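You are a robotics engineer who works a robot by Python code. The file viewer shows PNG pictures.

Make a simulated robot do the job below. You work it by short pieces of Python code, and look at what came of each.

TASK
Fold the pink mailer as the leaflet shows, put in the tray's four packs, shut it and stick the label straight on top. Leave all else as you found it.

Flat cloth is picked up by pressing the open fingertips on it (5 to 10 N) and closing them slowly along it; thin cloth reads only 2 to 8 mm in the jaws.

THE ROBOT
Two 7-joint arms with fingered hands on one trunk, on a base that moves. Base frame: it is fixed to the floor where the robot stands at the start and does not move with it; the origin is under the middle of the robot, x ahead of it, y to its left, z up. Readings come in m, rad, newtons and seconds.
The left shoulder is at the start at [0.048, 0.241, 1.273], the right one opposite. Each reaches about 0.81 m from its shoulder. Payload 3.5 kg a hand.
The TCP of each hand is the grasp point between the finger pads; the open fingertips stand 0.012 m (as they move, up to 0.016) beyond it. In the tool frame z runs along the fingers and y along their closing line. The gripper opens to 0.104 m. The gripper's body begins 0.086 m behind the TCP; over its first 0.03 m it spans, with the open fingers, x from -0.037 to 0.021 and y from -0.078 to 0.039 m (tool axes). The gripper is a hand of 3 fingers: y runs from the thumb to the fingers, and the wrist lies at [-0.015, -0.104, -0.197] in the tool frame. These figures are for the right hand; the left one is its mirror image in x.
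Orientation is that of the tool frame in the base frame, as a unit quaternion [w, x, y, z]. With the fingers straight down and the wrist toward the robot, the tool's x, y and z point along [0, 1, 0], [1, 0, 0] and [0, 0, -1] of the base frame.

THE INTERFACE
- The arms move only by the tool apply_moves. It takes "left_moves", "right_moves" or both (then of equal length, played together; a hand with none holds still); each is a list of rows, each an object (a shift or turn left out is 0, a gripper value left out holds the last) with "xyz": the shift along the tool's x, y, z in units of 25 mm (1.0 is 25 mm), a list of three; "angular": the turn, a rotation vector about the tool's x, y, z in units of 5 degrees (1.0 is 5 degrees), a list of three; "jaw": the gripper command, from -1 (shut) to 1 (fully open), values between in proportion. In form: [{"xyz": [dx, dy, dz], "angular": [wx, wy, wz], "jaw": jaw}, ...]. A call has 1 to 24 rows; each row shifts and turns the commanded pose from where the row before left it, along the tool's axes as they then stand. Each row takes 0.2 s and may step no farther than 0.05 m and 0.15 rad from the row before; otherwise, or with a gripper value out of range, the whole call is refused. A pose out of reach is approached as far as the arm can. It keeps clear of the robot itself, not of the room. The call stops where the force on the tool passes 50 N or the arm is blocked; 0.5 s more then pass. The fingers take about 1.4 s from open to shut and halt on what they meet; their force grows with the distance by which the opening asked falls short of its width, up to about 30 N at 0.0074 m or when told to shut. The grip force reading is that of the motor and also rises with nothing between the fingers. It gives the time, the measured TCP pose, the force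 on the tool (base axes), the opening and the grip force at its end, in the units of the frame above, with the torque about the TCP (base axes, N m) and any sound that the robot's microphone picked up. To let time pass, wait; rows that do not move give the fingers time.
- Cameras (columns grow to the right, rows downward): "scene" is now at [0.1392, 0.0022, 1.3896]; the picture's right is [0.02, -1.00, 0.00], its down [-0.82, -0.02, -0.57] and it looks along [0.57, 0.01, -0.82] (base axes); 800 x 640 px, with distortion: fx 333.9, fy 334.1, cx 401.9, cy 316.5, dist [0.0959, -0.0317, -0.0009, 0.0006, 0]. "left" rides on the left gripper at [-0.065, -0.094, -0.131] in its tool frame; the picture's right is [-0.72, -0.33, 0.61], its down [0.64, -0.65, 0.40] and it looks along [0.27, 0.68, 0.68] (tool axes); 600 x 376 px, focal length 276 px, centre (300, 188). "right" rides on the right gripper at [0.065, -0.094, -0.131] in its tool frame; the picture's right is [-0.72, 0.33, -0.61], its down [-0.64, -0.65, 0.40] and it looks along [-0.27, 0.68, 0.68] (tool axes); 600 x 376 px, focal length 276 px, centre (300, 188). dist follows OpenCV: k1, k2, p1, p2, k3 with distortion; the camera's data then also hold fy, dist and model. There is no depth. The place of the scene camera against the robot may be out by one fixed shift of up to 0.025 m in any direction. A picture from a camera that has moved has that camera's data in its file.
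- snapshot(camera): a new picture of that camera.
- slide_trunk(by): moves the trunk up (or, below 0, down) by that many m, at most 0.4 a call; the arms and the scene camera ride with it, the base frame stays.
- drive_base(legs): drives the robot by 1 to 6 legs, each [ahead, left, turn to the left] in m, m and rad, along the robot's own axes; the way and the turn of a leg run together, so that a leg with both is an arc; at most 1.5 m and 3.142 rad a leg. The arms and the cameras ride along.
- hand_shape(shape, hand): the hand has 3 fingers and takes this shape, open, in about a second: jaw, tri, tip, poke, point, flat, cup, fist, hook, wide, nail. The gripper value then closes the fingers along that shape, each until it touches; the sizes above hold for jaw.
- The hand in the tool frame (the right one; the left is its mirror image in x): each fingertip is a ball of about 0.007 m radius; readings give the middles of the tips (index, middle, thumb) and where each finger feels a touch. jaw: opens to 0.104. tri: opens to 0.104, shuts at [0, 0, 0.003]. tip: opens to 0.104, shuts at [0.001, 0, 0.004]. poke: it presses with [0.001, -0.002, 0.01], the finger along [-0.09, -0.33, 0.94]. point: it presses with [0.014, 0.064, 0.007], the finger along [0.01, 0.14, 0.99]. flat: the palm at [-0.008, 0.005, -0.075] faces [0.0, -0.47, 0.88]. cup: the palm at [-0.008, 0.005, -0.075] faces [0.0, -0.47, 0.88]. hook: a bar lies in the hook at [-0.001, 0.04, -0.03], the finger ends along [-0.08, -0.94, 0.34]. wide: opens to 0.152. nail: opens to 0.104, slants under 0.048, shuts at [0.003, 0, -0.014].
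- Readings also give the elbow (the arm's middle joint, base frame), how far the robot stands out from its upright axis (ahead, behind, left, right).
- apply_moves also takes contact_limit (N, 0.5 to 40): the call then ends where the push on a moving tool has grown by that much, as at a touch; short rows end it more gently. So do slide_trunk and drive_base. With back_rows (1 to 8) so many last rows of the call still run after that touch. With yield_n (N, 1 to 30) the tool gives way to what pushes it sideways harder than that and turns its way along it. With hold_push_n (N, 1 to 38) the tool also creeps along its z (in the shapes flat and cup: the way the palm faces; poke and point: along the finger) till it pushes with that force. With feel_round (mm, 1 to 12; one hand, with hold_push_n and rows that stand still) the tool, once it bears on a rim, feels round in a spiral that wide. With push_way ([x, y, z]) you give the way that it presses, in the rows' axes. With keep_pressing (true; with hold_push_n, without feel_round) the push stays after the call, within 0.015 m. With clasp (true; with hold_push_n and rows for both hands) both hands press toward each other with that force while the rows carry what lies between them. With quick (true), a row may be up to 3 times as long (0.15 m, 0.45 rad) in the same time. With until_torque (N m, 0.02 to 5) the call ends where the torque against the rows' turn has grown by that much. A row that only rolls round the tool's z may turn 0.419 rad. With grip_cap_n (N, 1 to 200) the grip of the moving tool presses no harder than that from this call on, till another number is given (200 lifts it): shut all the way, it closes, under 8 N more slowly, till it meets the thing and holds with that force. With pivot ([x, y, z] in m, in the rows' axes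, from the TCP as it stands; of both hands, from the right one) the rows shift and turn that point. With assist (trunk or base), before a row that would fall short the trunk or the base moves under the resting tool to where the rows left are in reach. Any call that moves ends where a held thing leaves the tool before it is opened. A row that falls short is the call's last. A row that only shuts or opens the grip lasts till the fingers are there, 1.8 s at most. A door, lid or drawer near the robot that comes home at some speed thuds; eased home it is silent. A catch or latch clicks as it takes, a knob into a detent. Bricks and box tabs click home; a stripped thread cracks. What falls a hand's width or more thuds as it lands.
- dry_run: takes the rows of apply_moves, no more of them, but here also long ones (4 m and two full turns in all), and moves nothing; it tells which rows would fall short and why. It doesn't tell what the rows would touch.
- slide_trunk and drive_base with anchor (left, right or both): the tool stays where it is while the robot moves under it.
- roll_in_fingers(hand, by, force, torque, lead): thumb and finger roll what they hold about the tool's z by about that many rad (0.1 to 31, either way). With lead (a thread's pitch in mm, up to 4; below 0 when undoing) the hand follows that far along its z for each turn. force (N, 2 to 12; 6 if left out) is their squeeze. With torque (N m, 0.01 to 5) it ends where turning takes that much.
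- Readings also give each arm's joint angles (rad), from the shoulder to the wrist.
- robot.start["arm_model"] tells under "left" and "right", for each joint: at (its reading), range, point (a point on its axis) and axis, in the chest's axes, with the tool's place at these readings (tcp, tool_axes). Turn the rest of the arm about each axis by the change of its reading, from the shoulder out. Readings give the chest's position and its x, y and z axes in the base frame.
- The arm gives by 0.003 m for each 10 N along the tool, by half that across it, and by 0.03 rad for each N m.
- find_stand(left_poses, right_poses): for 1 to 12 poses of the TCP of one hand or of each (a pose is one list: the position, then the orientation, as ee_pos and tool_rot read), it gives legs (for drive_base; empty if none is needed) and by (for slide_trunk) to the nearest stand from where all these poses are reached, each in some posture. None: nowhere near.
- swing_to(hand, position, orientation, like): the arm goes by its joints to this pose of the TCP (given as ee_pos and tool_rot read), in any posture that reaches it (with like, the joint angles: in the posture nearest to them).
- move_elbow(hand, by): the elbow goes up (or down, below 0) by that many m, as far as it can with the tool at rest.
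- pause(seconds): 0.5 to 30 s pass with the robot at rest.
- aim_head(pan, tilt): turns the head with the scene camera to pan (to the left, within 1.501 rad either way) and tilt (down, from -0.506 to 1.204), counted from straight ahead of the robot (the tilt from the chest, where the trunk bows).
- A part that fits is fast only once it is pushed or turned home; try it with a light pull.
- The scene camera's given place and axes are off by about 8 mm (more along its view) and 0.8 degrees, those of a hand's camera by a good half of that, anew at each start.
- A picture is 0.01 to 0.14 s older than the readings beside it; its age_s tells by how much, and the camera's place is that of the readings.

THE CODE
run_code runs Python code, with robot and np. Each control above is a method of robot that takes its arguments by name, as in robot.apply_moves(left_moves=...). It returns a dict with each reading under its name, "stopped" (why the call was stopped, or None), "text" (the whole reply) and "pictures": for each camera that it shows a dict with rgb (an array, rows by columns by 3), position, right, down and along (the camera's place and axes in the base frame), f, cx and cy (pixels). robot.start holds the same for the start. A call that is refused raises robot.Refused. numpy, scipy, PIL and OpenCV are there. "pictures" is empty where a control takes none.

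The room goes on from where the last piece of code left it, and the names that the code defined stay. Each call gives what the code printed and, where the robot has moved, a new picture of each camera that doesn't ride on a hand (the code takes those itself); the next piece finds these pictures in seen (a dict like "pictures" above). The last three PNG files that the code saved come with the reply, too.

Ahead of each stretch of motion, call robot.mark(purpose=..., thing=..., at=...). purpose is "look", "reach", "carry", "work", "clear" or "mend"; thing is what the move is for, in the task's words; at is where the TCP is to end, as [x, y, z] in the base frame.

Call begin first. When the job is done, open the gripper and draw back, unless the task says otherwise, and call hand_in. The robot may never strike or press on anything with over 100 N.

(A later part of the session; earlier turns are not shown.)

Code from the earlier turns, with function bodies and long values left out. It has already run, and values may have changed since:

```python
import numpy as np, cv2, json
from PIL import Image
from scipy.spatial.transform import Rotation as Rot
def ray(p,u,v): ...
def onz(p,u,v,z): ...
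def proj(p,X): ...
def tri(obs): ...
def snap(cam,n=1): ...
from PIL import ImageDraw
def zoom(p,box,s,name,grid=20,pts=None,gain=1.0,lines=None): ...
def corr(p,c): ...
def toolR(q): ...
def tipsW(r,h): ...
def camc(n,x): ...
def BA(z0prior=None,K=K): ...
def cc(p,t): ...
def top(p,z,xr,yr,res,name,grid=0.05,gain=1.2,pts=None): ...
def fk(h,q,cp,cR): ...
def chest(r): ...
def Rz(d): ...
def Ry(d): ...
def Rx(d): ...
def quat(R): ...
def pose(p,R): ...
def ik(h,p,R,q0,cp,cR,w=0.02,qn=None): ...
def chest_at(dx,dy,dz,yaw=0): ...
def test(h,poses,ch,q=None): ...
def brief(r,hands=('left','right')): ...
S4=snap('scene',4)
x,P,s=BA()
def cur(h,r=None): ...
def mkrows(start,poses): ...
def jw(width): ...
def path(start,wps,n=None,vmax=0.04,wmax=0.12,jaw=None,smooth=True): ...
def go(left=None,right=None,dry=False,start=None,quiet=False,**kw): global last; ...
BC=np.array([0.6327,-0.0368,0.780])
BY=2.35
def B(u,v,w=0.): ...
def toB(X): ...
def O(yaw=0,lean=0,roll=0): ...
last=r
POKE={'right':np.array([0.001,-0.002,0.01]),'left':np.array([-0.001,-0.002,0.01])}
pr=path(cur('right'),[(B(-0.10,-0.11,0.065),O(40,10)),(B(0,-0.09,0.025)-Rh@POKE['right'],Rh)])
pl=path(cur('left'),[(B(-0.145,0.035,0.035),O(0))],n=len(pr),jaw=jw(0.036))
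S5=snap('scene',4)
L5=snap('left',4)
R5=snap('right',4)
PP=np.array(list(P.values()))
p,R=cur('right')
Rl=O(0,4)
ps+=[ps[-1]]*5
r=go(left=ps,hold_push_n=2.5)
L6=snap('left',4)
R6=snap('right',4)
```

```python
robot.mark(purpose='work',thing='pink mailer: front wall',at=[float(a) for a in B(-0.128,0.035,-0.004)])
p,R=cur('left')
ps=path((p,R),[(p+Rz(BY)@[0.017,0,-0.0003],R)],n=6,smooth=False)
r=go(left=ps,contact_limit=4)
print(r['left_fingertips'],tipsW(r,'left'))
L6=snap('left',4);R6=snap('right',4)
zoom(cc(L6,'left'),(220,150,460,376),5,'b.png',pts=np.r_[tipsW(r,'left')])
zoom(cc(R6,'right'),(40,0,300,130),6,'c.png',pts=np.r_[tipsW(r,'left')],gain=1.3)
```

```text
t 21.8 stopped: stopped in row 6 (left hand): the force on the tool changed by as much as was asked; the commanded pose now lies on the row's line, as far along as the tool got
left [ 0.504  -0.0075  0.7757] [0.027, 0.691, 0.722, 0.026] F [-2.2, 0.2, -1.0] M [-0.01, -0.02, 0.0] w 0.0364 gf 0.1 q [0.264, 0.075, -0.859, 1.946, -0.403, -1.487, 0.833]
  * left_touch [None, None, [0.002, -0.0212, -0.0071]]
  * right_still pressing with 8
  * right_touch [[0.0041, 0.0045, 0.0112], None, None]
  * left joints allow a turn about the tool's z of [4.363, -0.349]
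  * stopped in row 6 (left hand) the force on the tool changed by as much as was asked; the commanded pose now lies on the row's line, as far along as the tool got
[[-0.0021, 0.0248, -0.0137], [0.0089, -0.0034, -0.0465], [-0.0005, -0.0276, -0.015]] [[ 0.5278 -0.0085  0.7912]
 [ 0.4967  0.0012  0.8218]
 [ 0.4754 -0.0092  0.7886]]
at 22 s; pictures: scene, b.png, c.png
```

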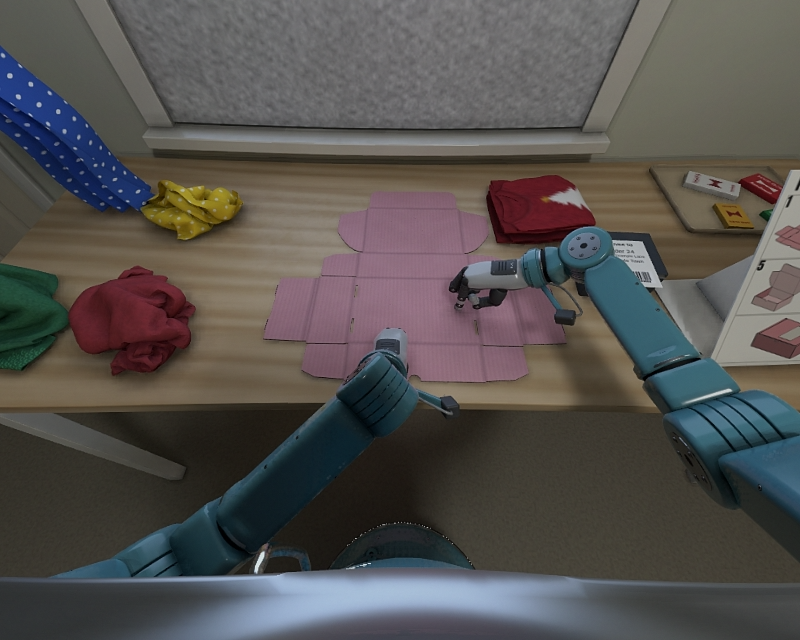

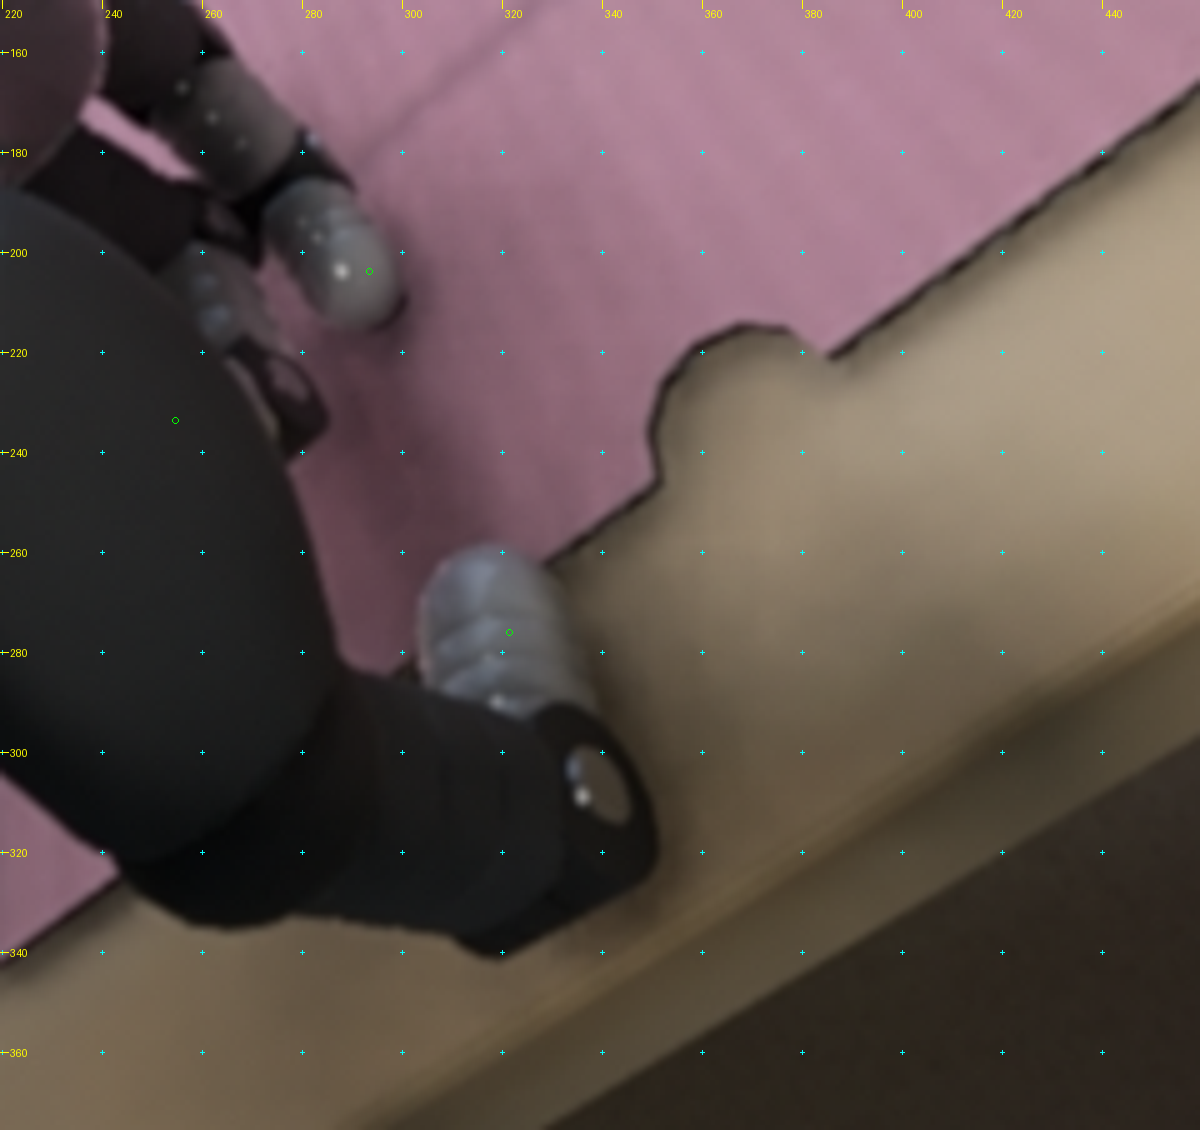

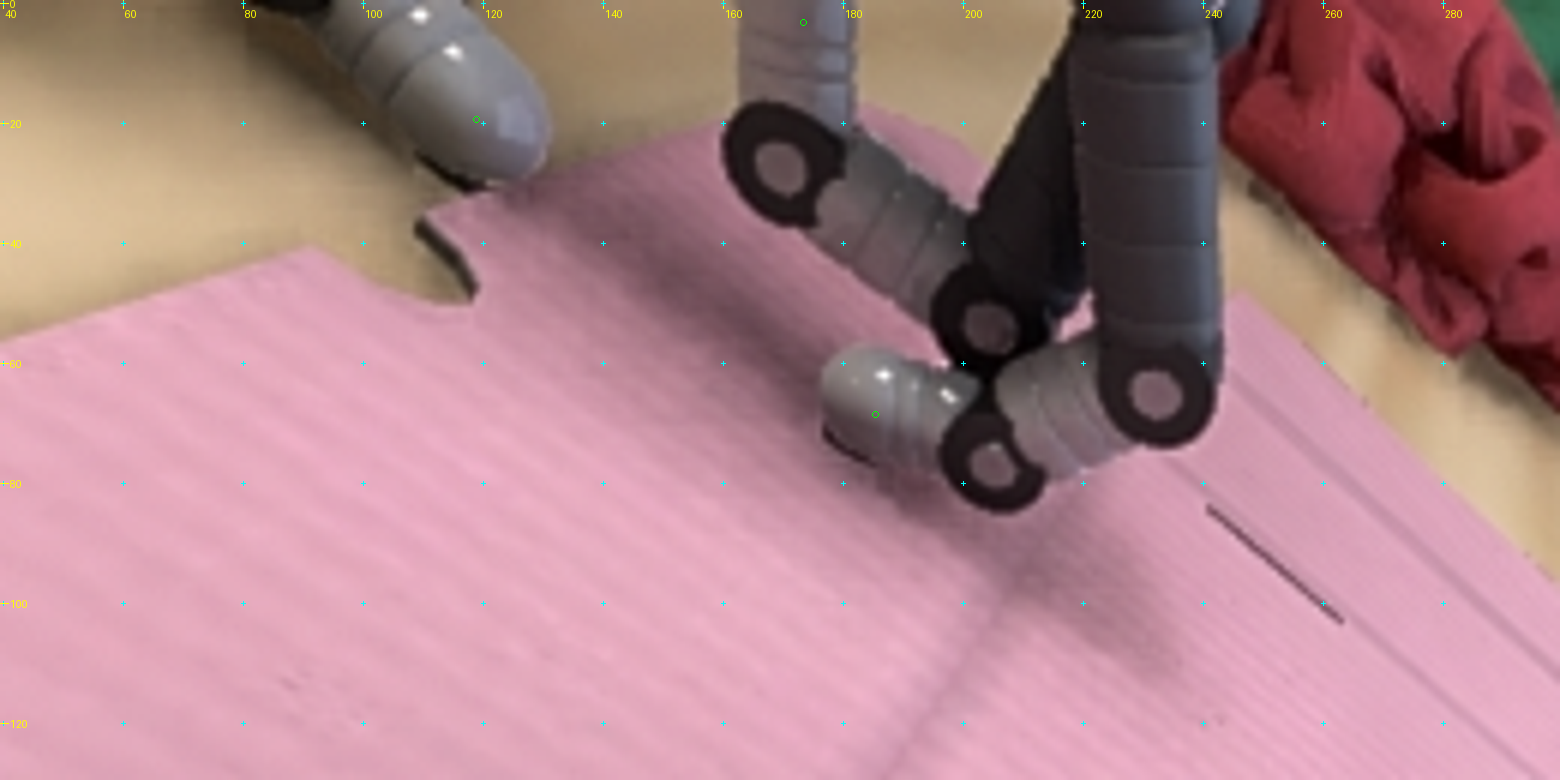

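```python
p,R=cur('left'); p0=p.copy()
Lw=0.074
ps=[]
for th in np.radians([2,5,9,14,19,24]):
    c=0.002*min(1,np.degrees(th)/9)
    ps.append([p0+Rz(BY)@[Lw-(Lw-c)*np.cos(th),0,(Lw-c)*np.sin(th)],R,None])
robot.mark(purpose='work',thing='pink mailer: front wall',at=[float(a) for a in ps[-1][0]])
r=go(left=ps)
print(r['left_fingertips'],tipsW(r,'left'))
L6=snap('left',4);R6=snap('right',4)
zoom(cc(L6,'left'),(0,0,600,376),2,'b.png',grid=50)
zoom(cc(R6,'right'),(0,0,300,200),5,'c.png',pts=np.r_[tipsW(r,'left')],gain=1.3)
```

```text
t 23.4 stopped: None
left [ 0.5116 -0.0073  0.803 ] [0.028, 0.69, 0.723, 0.026] F [0.2, -0.3, 0.3] M [-0.01, 0.0, -0.02] w 0.0359 gf 0.0 q [0.304, 0.047, -0.836, 1.995, -0.38, -1.567, 0.778]
  * right_still pressing with 8
  * right_touch [[0.005, 0.0032, 0.0107], None, None]
  * left joints allow a turn about the tool's z of [4.363, -0.349]
[[-0.0021, 0.0248, -0.0137], [0.0089, -0.0034, -0.0465], [-0.0011, -0.0264, -0.0147]] [[ 0.5354 -0.0082  0.8186]
 [ 0.5042  0.0015  0.8491]
 [ 0.4842 -0.0096  0.8157]]
at 23 s; pictures: scene, b.png, c.png
```

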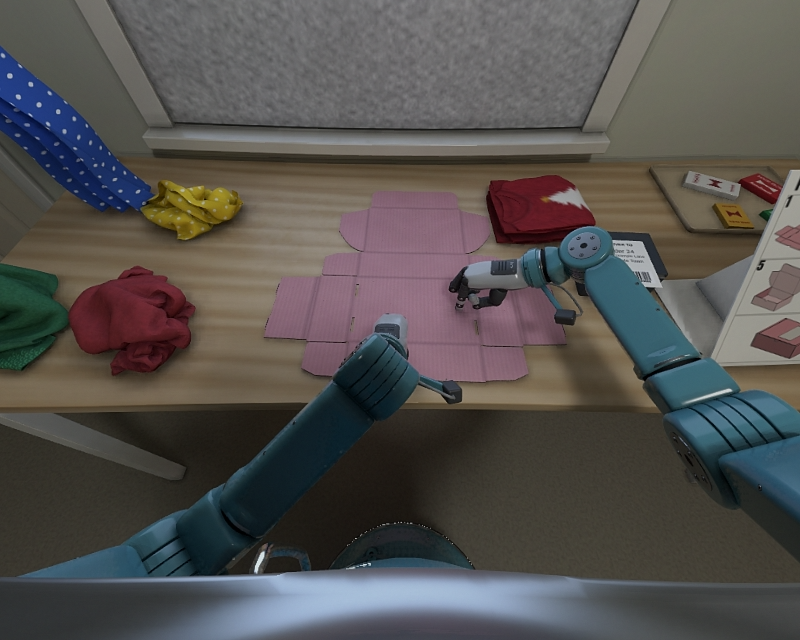

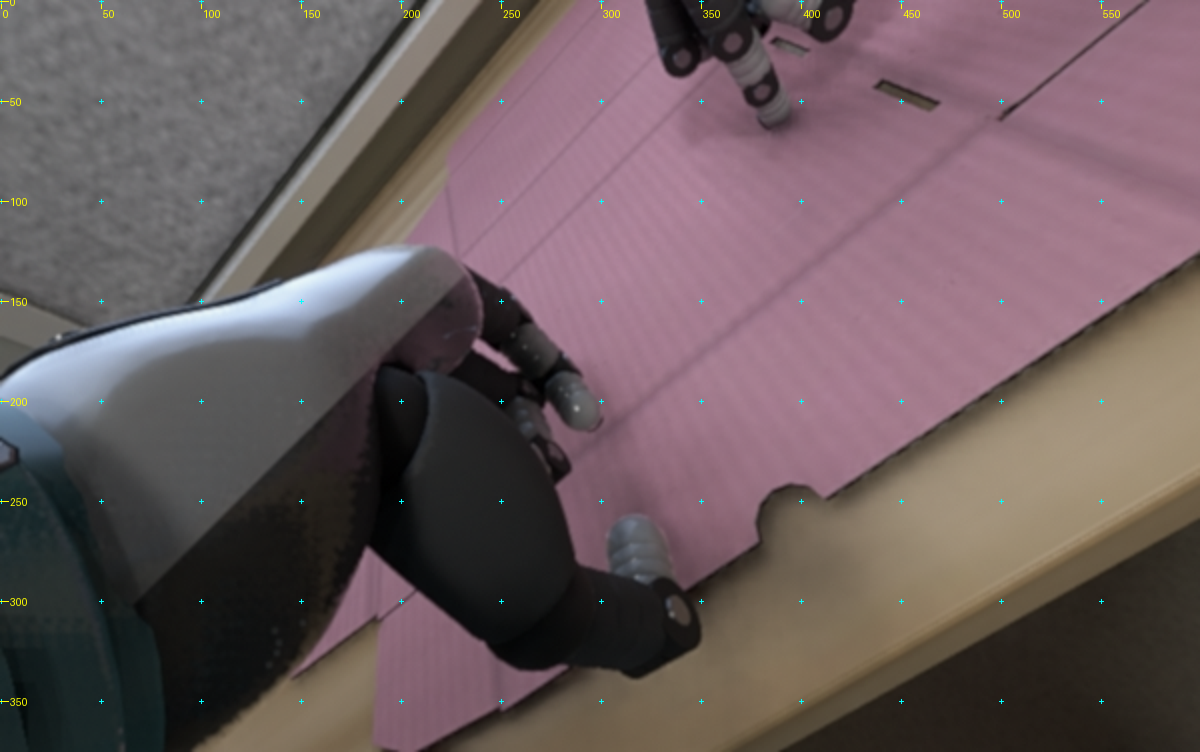

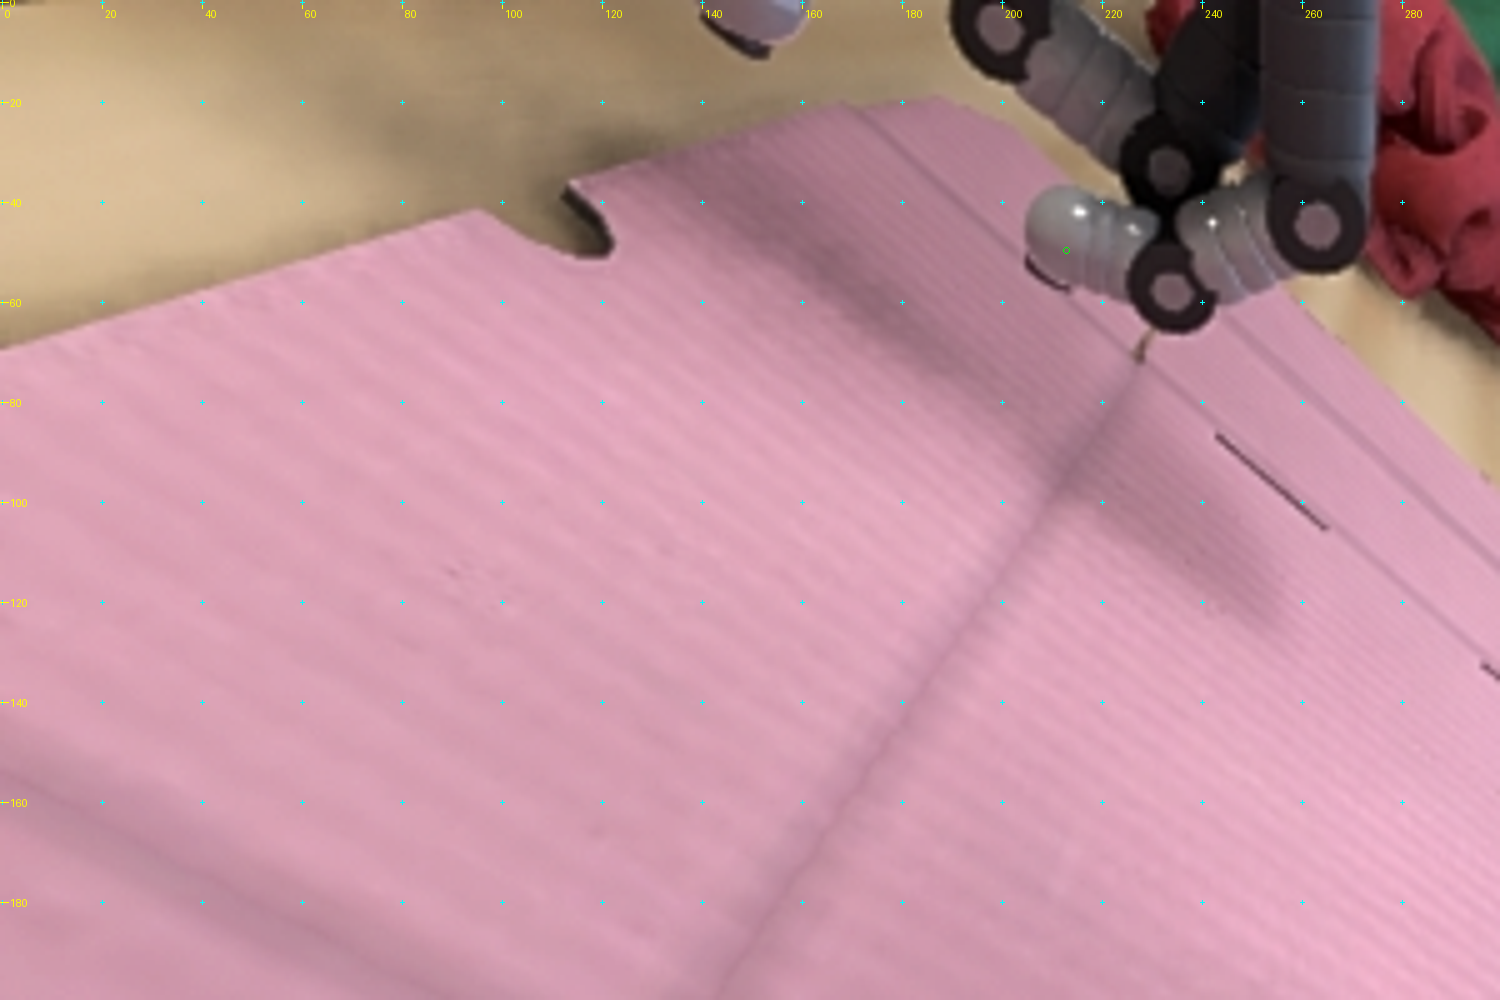

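```python
def topB(p,w,ur,vr,res,name,grid=0.02,gain=1.3,lines=None):
    us=np.arange(ur[1],ur[0],-res); vs=np.arange(vr[1],vr[0],-res)
    V,U=np.meshgrid(vs,us); W=BC+np.stack([U.ravel(),V.ravel(),np.full(U.size,w)],1)@Rz(BY).T
    uv=proj(p,W).astype(np.float32).reshape(*U.shape,2)
    o=cv2.remap(p['rgb'],uv[...,0],uv[...,1],cv2.INTER_CUBIC)
    im=Image.fromarray(np.clip(o*gain,0,255).astype(np.uint8)); d=ImageDraw.Draw(im)
    for gx in np.arange(np.ceil(ur[0]/grid)*grid,ur[1],grid):
        r=(ur[1]-gx)/res; d.text((2,r-5),'%.2f'%gx,fill='yellow')
        for gy in np.arange(np.ceil(vr[0]/grid)*grid,vr[1],grid):
            c=(vr[1]-gy)/res; d.line([c-2,r,c+2,r],fill='cyan'); d.line([c,r-2,c,r+2],fill='cyan')
    for gy in np.arange(np.ceil(vr[0]/grid)*grid,vr[1],grid):
        d.text(((vr[1]-gy)/res-12,2),'%.2f'%gy,fill='yellow')
    for ln in lines or []:
        d.line([((vr[1]-q[1])/res,(ur[1]-q[0])/res) for q in ln],fill='lime')
    im.save(name)
topB(cc(S4,'scene'),0.002,(-0.23,0.40),(-0.31,0.31),0.0004,'a.png')
S7=snap('scene',4)
topB(cc(S7,'scene'),0.002,(-0.23,0.40),(-0.31,0.31),0.0004,'b.png')
```

```text
at 23 s; pictures: a.png, b.png
```

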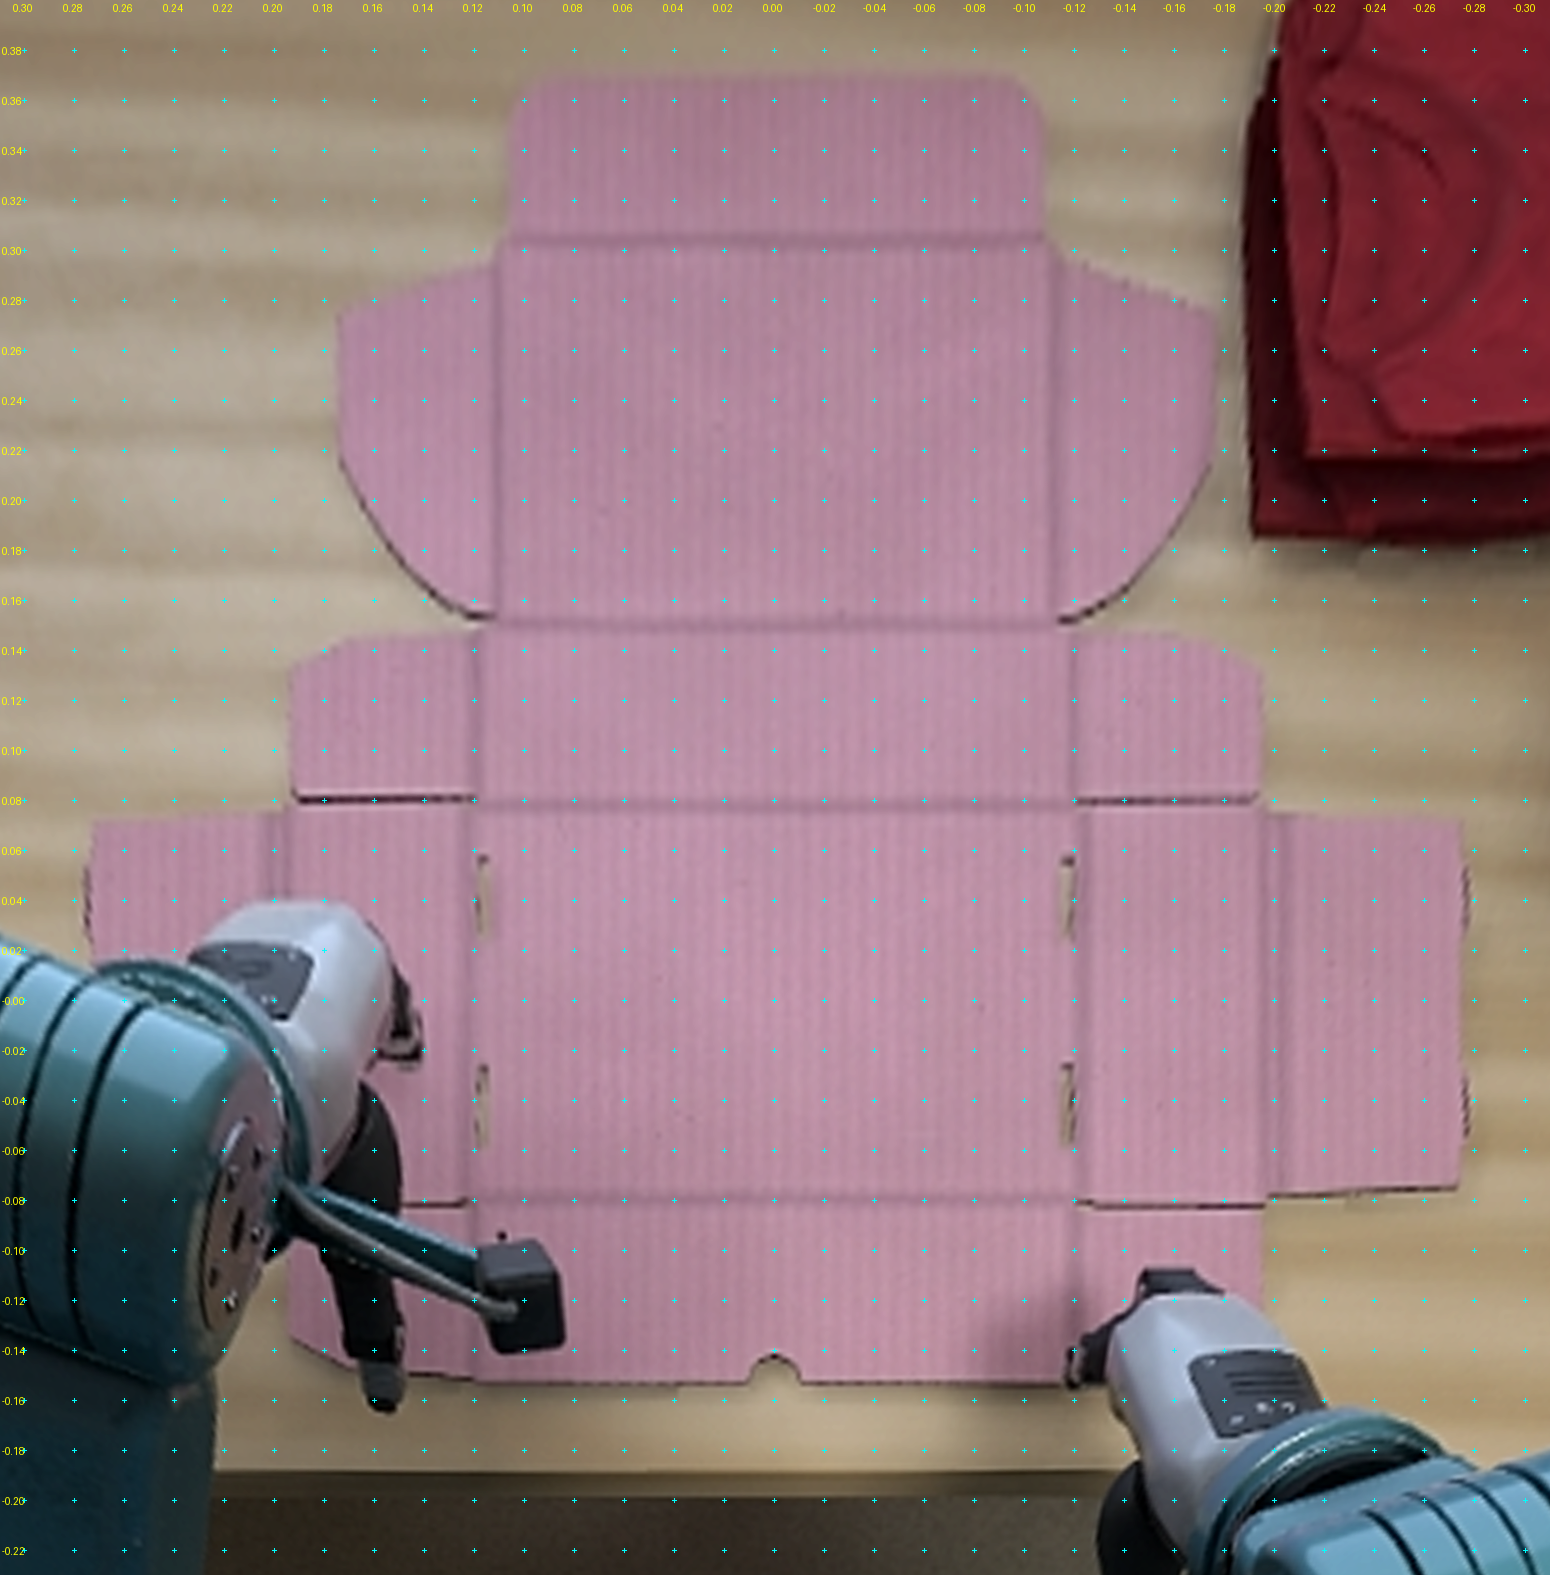

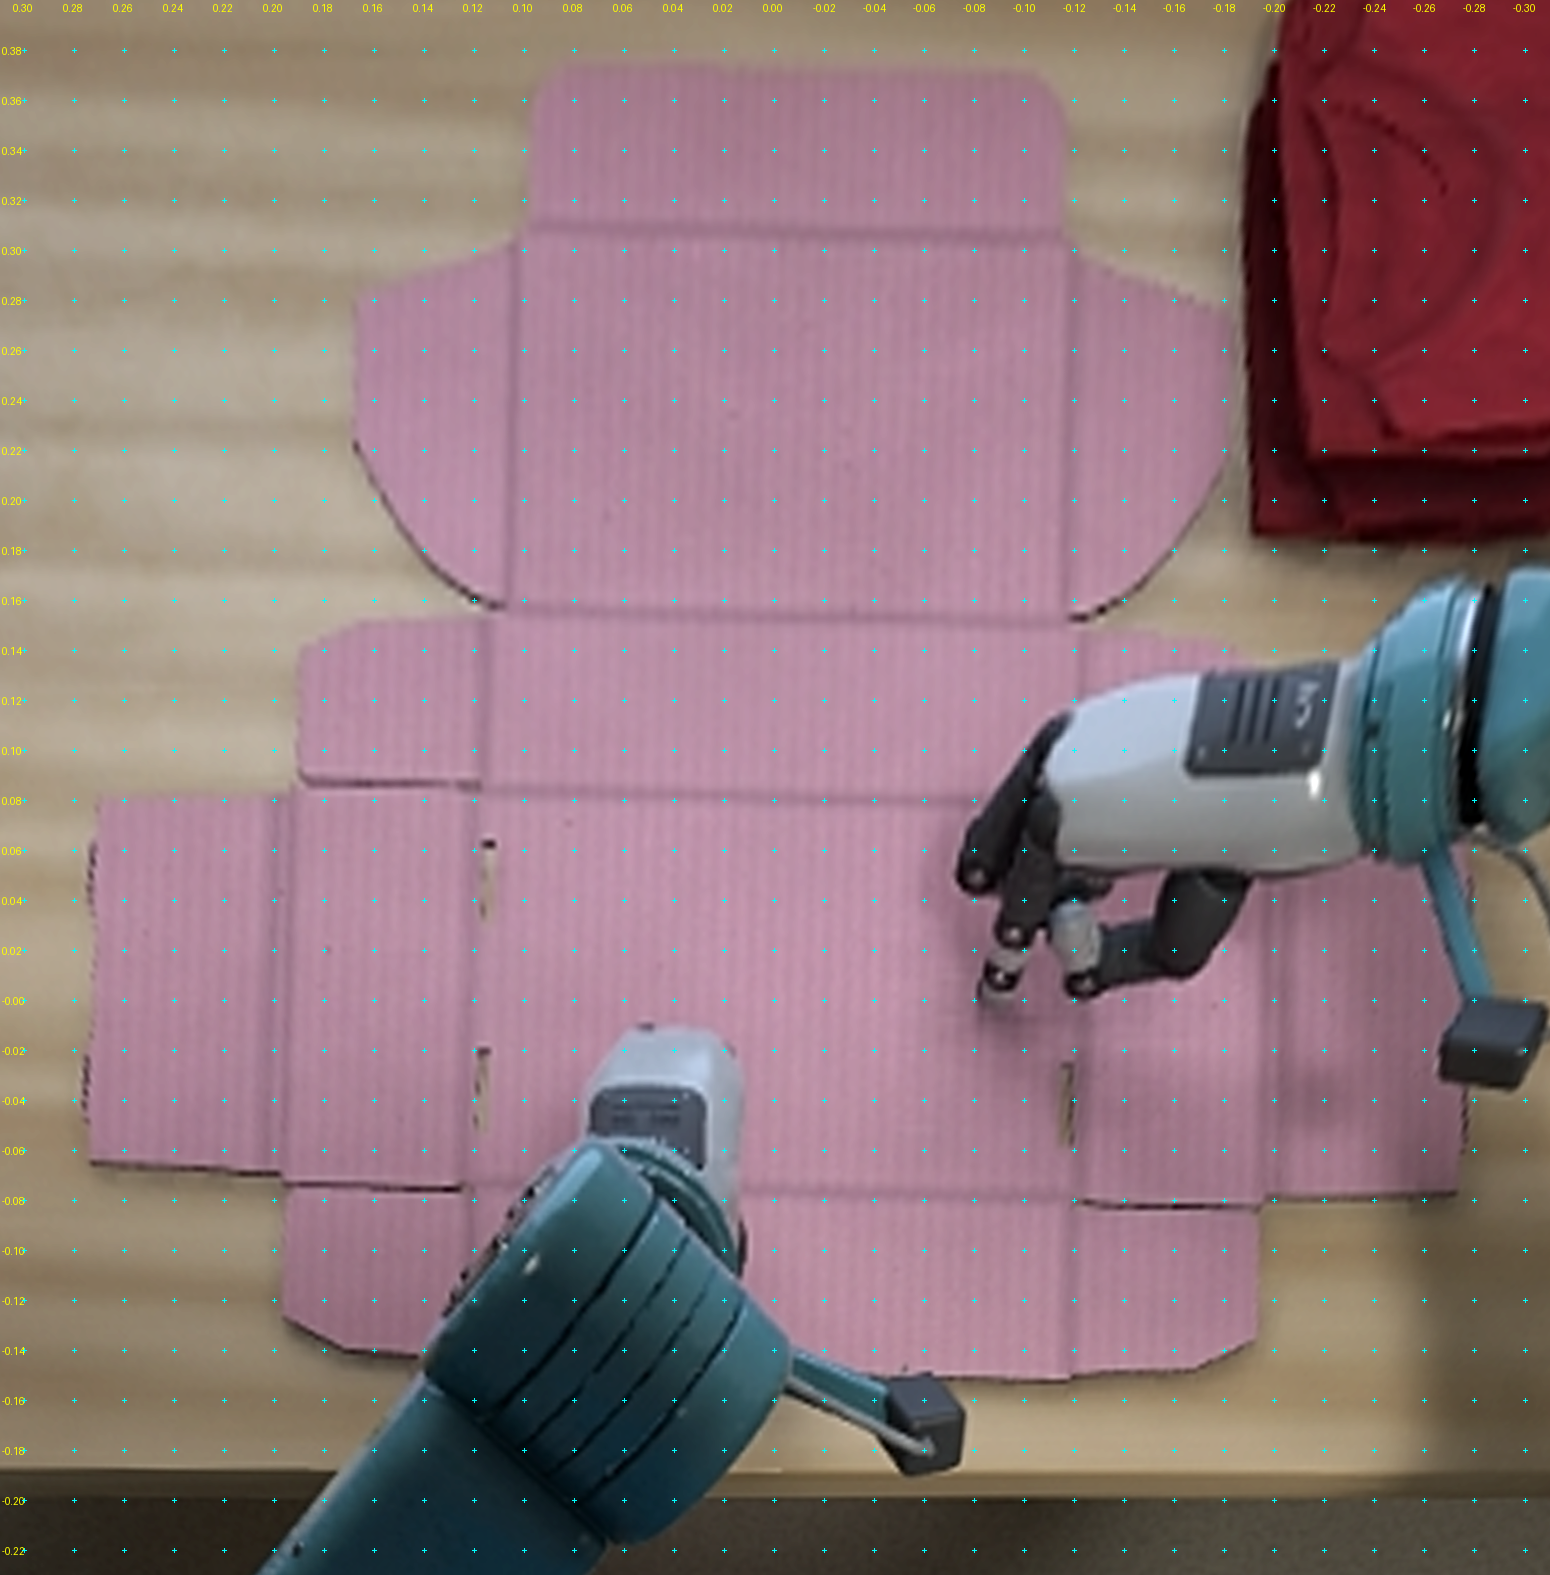

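```python
BC0=BC.copy();BY0=BY
EDGE=B(-0.188,0)
BC=B(0.002,-0.0005); BY=BY0-1.45
robot.mark(purpose='reach',thing='pink mailer: floor panel',at=[float(a) for a in B(0.02,0.075,0.016)])
r=robot.hand_shape(shape='jaw',hand='left'); last=r
print(r['left_fingertips'])
Rh=O(78,19); Rl=O(-50,0)
pl=path(cur('left'),[(B(-0.05,0.06,0.045),O(-25)),(B(0.02,0.075,0.024),Rl)],jaw=jw(0.05))
p,R=cur('right')
pr=path((p,R),[(p+[-0.005,0.003,0.014],R),(B(-0.062,-0.045,0.016)-Rh@POKE['right'],Rh),(B(-0.067,-0.04,0.007)-Rh@POKE['right'],Rh)],n=len(pl))
print(len(pl))
D=Rz(BY0)@np.array([-0.153,0,0])
go(left=pl+[[pl[-1][0]+D,Rl]],right=pr+[[pr[-1][0]+D,Rh]],dry=True)
```

```text
[[-0.0059, 0.0559, 0.0036], [0.0109, 0.0512, 0.004], [-0.0007, -0.0588, 0.0016]]
9
every row is in reach
left fingertips at the last pose, as now bent (base frame): [[0.535, -0.017, 0.801], [0.548, -0.006, 0.8], [0.462, 0.076, 0.802]]
right fingertips at the last pose, as now bent (base frame): [[0.412, -0.086, 0.789], [0.42, -0.108, 0.835], [0.405, -0.102, 0.83]]
at 25 s; pictures: scene
```

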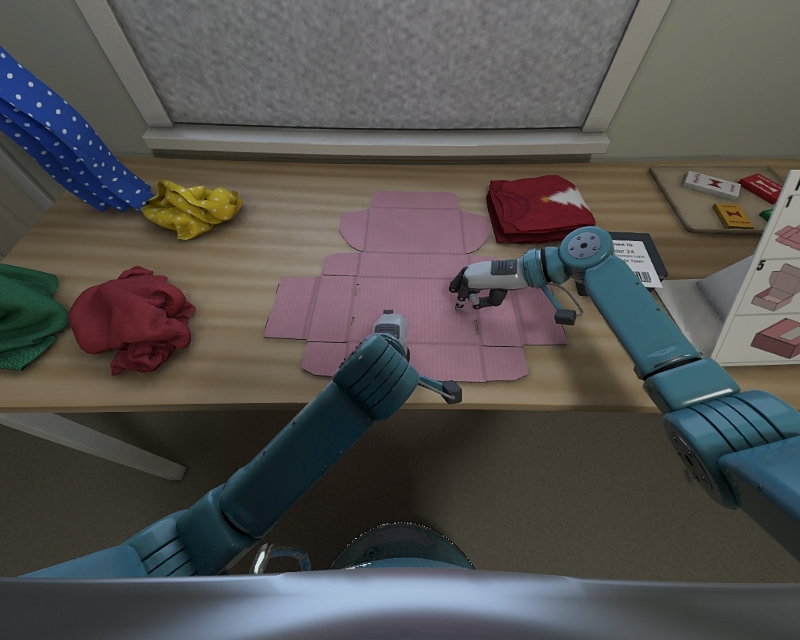

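```python
r=go(left=pl,right=pr)
print(r['left_fingertips'],tipsW(r,'left'),tipsW(r,'right')[0])
robot.mark(purpose='work',thing='pink mailer: press on the floor panel',at=[float(a) for a in B(0.02,0.075,0.015)])
p,R=cur('left'); q,Q=cur('right')
r=go(left=[[p+[0,0,-0.004],R]]*6,right=[[q+[0,0,-0.002],Q]]*6,hold_push_n=5)
print(tipsW(r,'left'),tipsW(r,'right')[0])
```

```text
t 29.1 stopped: None
left [0.6541 0.036  0.8045] [-0.002, 0.938, 0.347, -0.001] F [-0.9, -0.4, 1.0] M [-0.01, -0.01, 0.03] w 0.0489 gf 0.0 q [0.86, 0.271, -0.763, 1.374, 0.81, -1.134, -0.255]
right [ 0.5674 -0.082   0.7925] [0.014, 0.095, 0.982, 0.162] F [0.8, -1.2, 3.0] M [-0.01, 0.0, 0.04] w 0.0 gf 0.0 q [0.51, 0.354, -0.483, 1.581, 1.258, -1.14, -0.993]
  * right_touch [[0.0053, 0.0027, 0.0111], None, None]
  * left joints allow a turn about the tool's z of [1.047, -2.269]
  * right joints allow a turn about the tool's z of [1.222, -2.618]
[[-0.0055, 0.0316, 0.0046], [0.0116, 0.032, 0.0044], [0.0002, -0.0333, 0.0034]] [[0.6705 0.0084 0.7998]
 [0.6837 0.0193 0.8   ]
 [0.6326 0.0614 0.8012]] [ 0.5654 -0.0792  0.7904]
t 30.7 stopped: None
left [0.6545 0.0344 0.795 ] [-0.001, 0.937, 0.35, 0.0] F [-0.4, 0.2, 3.8] M [-0.1, -0.08, -0.02] w 0.0503 gf 0.1 q [0.848, 0.265, -0.766, 1.353, 0.805, -1.107, -0.267]
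right [ 0.567  -0.0818  0.7924] [0.014, 0.094, 0.982, 0.162] F [-0.6, -1.4, 5.4] M [0.05, 0.05, 0.0] w 0.0 gf 0.0 q [0.508, 0.354, -0.483, 1.578, 1.26, -1.138, -0.995]
  * left_mean force [-0.1, 0.15, 2.93]
  * left_touch [[-0.0096, 0.0335, 0.0118], [0.0082, 0.0317, 0.0125], None]
  * right_mean force [0.08, -0.81, 5.29]
  * right_touch [[0.0051, 0.0025, 0.0109], None, None]
  * left joints allow a turn about the tool's z of [0.873, -2.269]
  * right joints allow a turn about the tool's z of [1.222, -2.618]
[[0.6711 0.0069 0.7903]
 [0.6842 0.0178 0.7905]
 [0.6328 0.0597 0.7917]] [ 0.5656 -0.0808  0.7899]
at 31 s; pictures: scene
```

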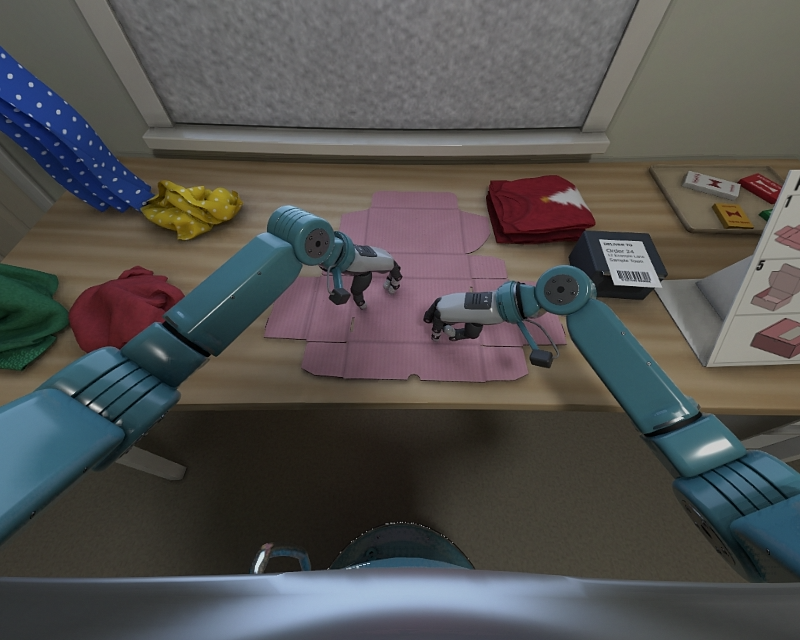

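```python
BCt=BC0+Rz(BY0)@np.array([-0.151,0,0]); BYt=BY0+0.05
def carry(p,R): return BCt+Rz(BYt-BY)@(p-BC),Rz(BYt-BY)@R
pl=path(cur('left'),[carry(*cur('left'))],n=10); pr=path(cur('right'),[carry(*cur('right'))],n=10)
robot.mark(purpose='work',thing='pink mailer: draw it over the table edge',at=[float(a) for a in pl[-1][0]])
r=go(left=pl,right=pr,hold_push_n=5)
BC=BCt.copy();BY=BYt
print(toB(tipsW(r,'right')[0]),toB(tipsW(r,'left')[0]))
S7=snap('scene',4)
def outline():
    h=[(-0.1525,0.011),(-0.1525,0.1193),(-0.149,0.17),(-0.136,0.194),(-0.081,0.194),(-0.081,0.123),(-0.079,0.1955),(-0.077,0.1955),(-0.0735,0.273),(0.0735,0.273),(0.077,0.1955),(0.081,0.123),(0.081,0.194),(0.134,0.194),(0.146,0.17),(0.1505,0.112),(0.165,0.14),(0.215,0.175),(0.275,0.175),(0.304,0.108),(0.36,0.106),(0.37,0.095)]
    return [h+[(u,-v) for u,v in h[::-1]]]
topB(cc(S7,'scene'),0.002,(-0.2,0.40),(-0.31,0.31),0.0005,'b.png',lines=outline())
```

```text
t 33.1 stopped: None
left [0.5008 0.0302 0.7948] [0.002, 0.933, 0.359, 0.003] F [1.4, -1.1, 5.6] M [0.01, 0.03, 0.0] w 0.0499 gf 0.1 q [0.489, 0.468, -0.799, 2.037, 0.545, -1.243, 0.084]
right [ 0.4181 -0.089   0.7918] [0.014, 0.083, 0.983, 0.162] F [4.3, 0.9, 7.5] M [0.05, -0.01, -0.03] w 0.0 gf 0.0 q [0.086, 0.543, -0.483, 2.115, 1.122, -1.035, -0.829]
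  * left_touch [None, [0.0075, 0.0317, 0.0121], [-0.003, -0.0361, 0.0126]]
  * right_touch [[0.005, 0.0023, 0.009], None, None]
  * left joints allow a turn about the tool's z of [3.491, -1.396]
  * right joints allow a turn about the tool's z of [1.047, -4.363]
[-0.0672 -0.0434  0.0094] [0.038  0.0445 0.0104]
at 33 s; pictures: scene, b.png
```

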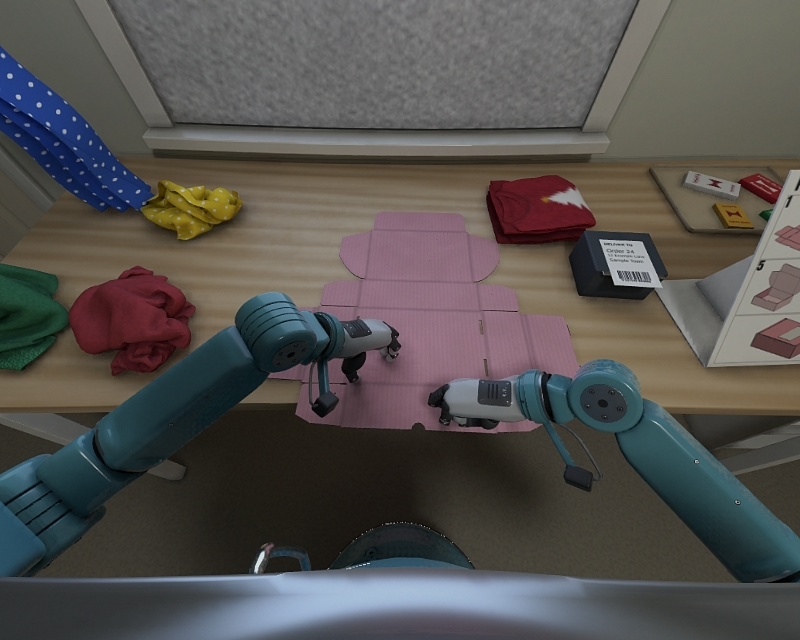

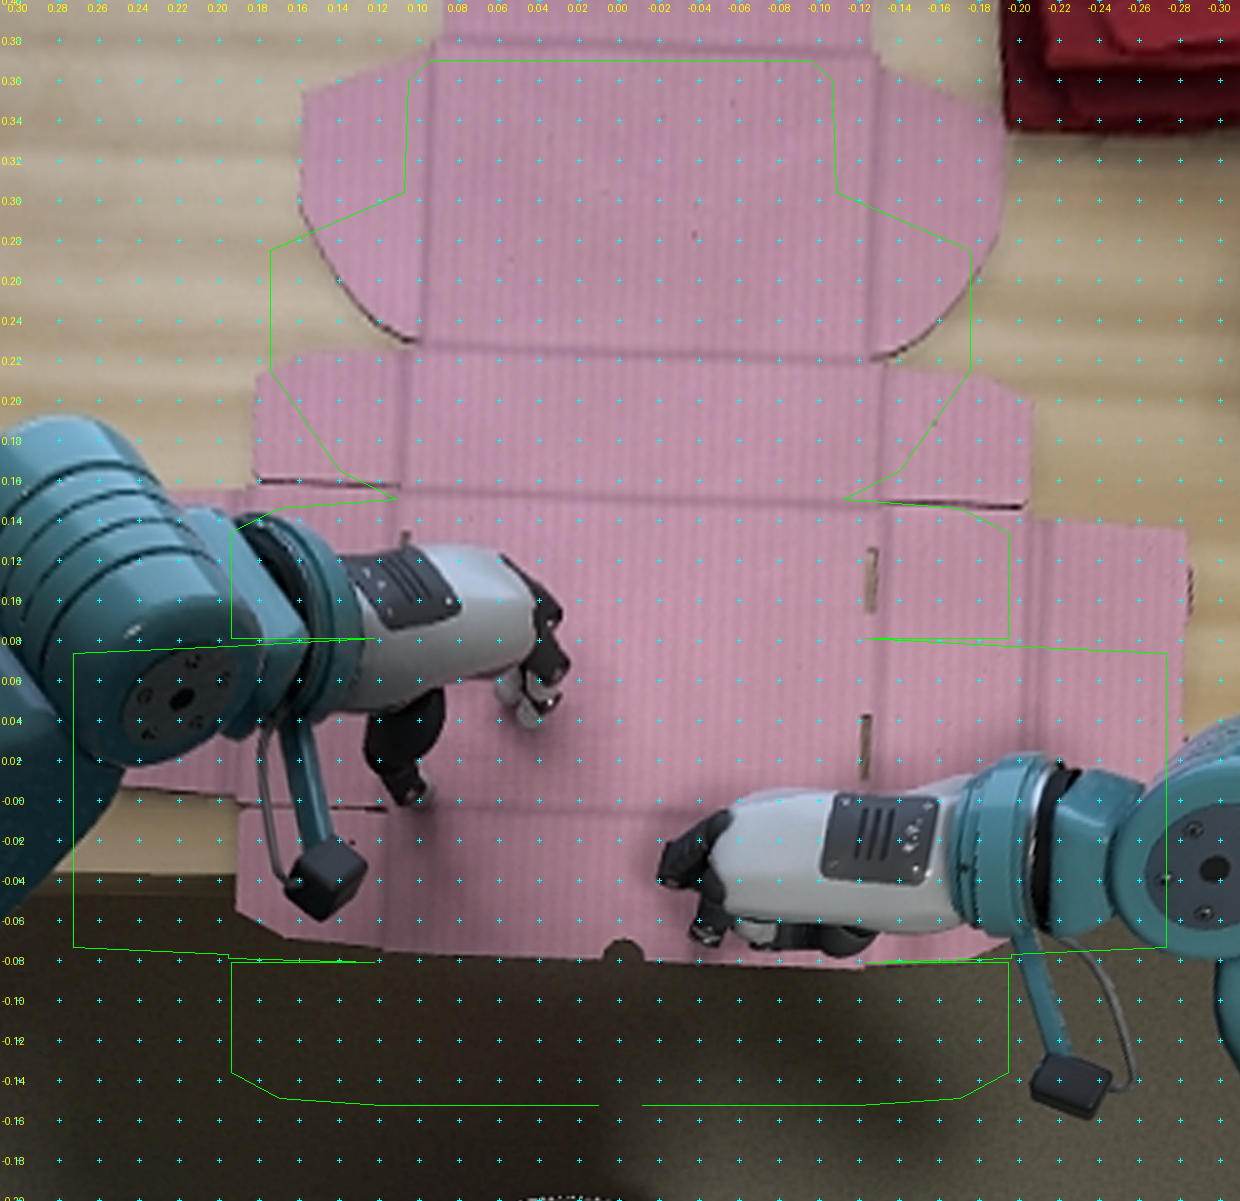

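```python
BC=B(0.0735,-0.0055); BY=BYt-1.6
TIPR=np.array([0.0025,-0.0005,0.0034])
RHS=np.array([[0,0,-1],[1,0,0],[0,-1,0.]]).T
def HS(a,b,yaw=0,by=None): return Rz((BY if by is None else by)+yaw)@Rx(a)@Ry(b)@RHS
def Bt(u,v,w=0.): return BCt+Rz(BYt)@np.array([u,v,w])
Rh=O(80,34)
p,R=cur('right'); q,Q=cur('left')
pl=path((q,Q),[(q+[0.003,0.005,0.025],Q),(Bt(0.07,0.17,0.075),HS(50,60,20,BYt)),(Bt(0.102,0.24,0.056),HS(15,45,0,BYt))])
pr=path((p,R),[(p+[0.003,0.002,0.016],R),(B(-0.075,0.01,0.028)-Rh@TIPR,Rh),(B(-0.066,0.02,0.018)-Rh@TIPR,Rh)],n=len(pl))
print(len(pl))
D=Bt(-0.066,0.02)-B(-0.066,0.02)
go(left=pl,right=pr+[[pr[-1][0]+D+[0,0,-0.016],Rh]],dry=True)
```

```text
28
Traceback (most recent call last):
  File "code25", line 13, in <module>
    go(left=pl,right=pr+[[pr[-1][0]+D+[0,0,-0.016],Rh]],dry=True)
    ~~^^^^^^^^^^^^^^^^^^^^^^^^^^^^^^^^^^^^^^^^^^^^^^^^^^^^^^^^^^^
  File "code14", line 48, in go
    r=robot.dry_run(**a); print(r['text']); return r
Refused: the rows must be a list of 1 to 24 entries
at 33 s; pictures: none, as the robot has not moved
```

```python
Rpre=HS(15,40,0,BYt)
def rmix(A,Bm,t): return A@Rot.from_rotvec(t*Rot.from_matrix(A.T@Bm).as_rotvec()).as_matrix()
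print(np.degrees(np.linalg.norm(Rot.from_matrix(Q.T@Rpre).as_rotvec())))
pl=path((q,Q),[(q+[0.003,0.008,0.025],rmix(Q,Rpre,0.08)),(Bt(0.07,0.17,0.08),rmix(Q,Rpre,0.6)),(Bt(0.102,0.24,0.056),Rpre)],wmax=0.14)
pr=path((p,R),[(p+[0.003,0.002,0.016],R),(B(-0.075,0.01,0.028)-Rh@TIPR,Rh),(B(-0.066,0.02,0.018)-Rh@TIPR,Rh)],n=10)
print(len(pl))
go(left=pl,right=pr+[[pr[-1][0]+D+[0,0,-0.016],Rh]],dry=True)
ch=chest(last)
test('left',[('p%d'%i,pl[i][0],pl[i][1]) for i in range(0,len(pl),4)]+[('pre',pl[-1][0],Rpre),('90',Bt(0.055,0.13,0.06),HS(20,10,-5,BYt)),('120',Bt(0.03,0.13,0.055),HS(20,0,-5,BYt)),('front',Bt(-0.13,0.13,0.0),HS(10,-40,0,BYt))],ch,q=last['left_joint angles'])
```

```text
112.11397462432804
15
every row is in reach
left fingertips at the last pose, as now bent (base frame): [[0.601, 0.204, 0.817], [0.59, 0.207, 0.804], [0.548, 0.193, 0.854]]
right fingertips at the last pose, as now bent (base frame): [[0.413, -0.026, 0.778], [0.42, -0.057, 0.817], [0.405, -0.052, 0.812]]
p0         ep 0.000 er 0.00 [ 0.49  0.47 -0.76  2.06  0.58 -1.27  0.13] elbow [0.27 0.33 0.93] wrist [0.44 0.13 1.  ]
p4         ep 0.000 er 0.00 [ 0.41  0.53 -0.45  2.01  0.88 -1.27  0.37] elbow [0.25 0.35 0.93] wrist [0.48 0.21 1.01]
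p8         ep 0.000 er 0.00 [ 0.33  0.54 -0.19  1.9   1.11 -1.27  0.62] elbow [0.23 0.36 0.93] wrist [0.49 0.29 1.01]
p12        ep 0.000 er 0.00 [ 0.24  0.49  0.    1.72  1.24 -1.23  0.84] elbow [0.2  0.35 0.92] wrist [0.48 0.35 0.96]
pre        ep 0.000 er 0.00 [ 0.21  0.47  0.06  1.66  1.28 -1.22  0.95] elbow [0.2  0.35 0.92] wrist [0.48 0.37 0.94]
90         ep 0.000 er 0.00 [ 0.05  0.32 -0.05  1.85  1.28 -0.97  0.42] elbow [0.16 0.3  0.89] wrist [0.43 0.28 0.91]
120        ep 0.000 er 0.00 [-0.03  0.29 -0.01  1.85  1.44 -0.95  0.1 ] elbow [0.13 0.29 0.89] wrist [0.41 0.28 0.89]
front      ep 0.000 er 0.00 [-0.29 -0.03  0.29  1.49  1.98 -1.54 -1.21] elbow [0.05 0.2  0.9 ] wrist [0.27 0.29 0.74]
at 33 s; pictures: scene
```

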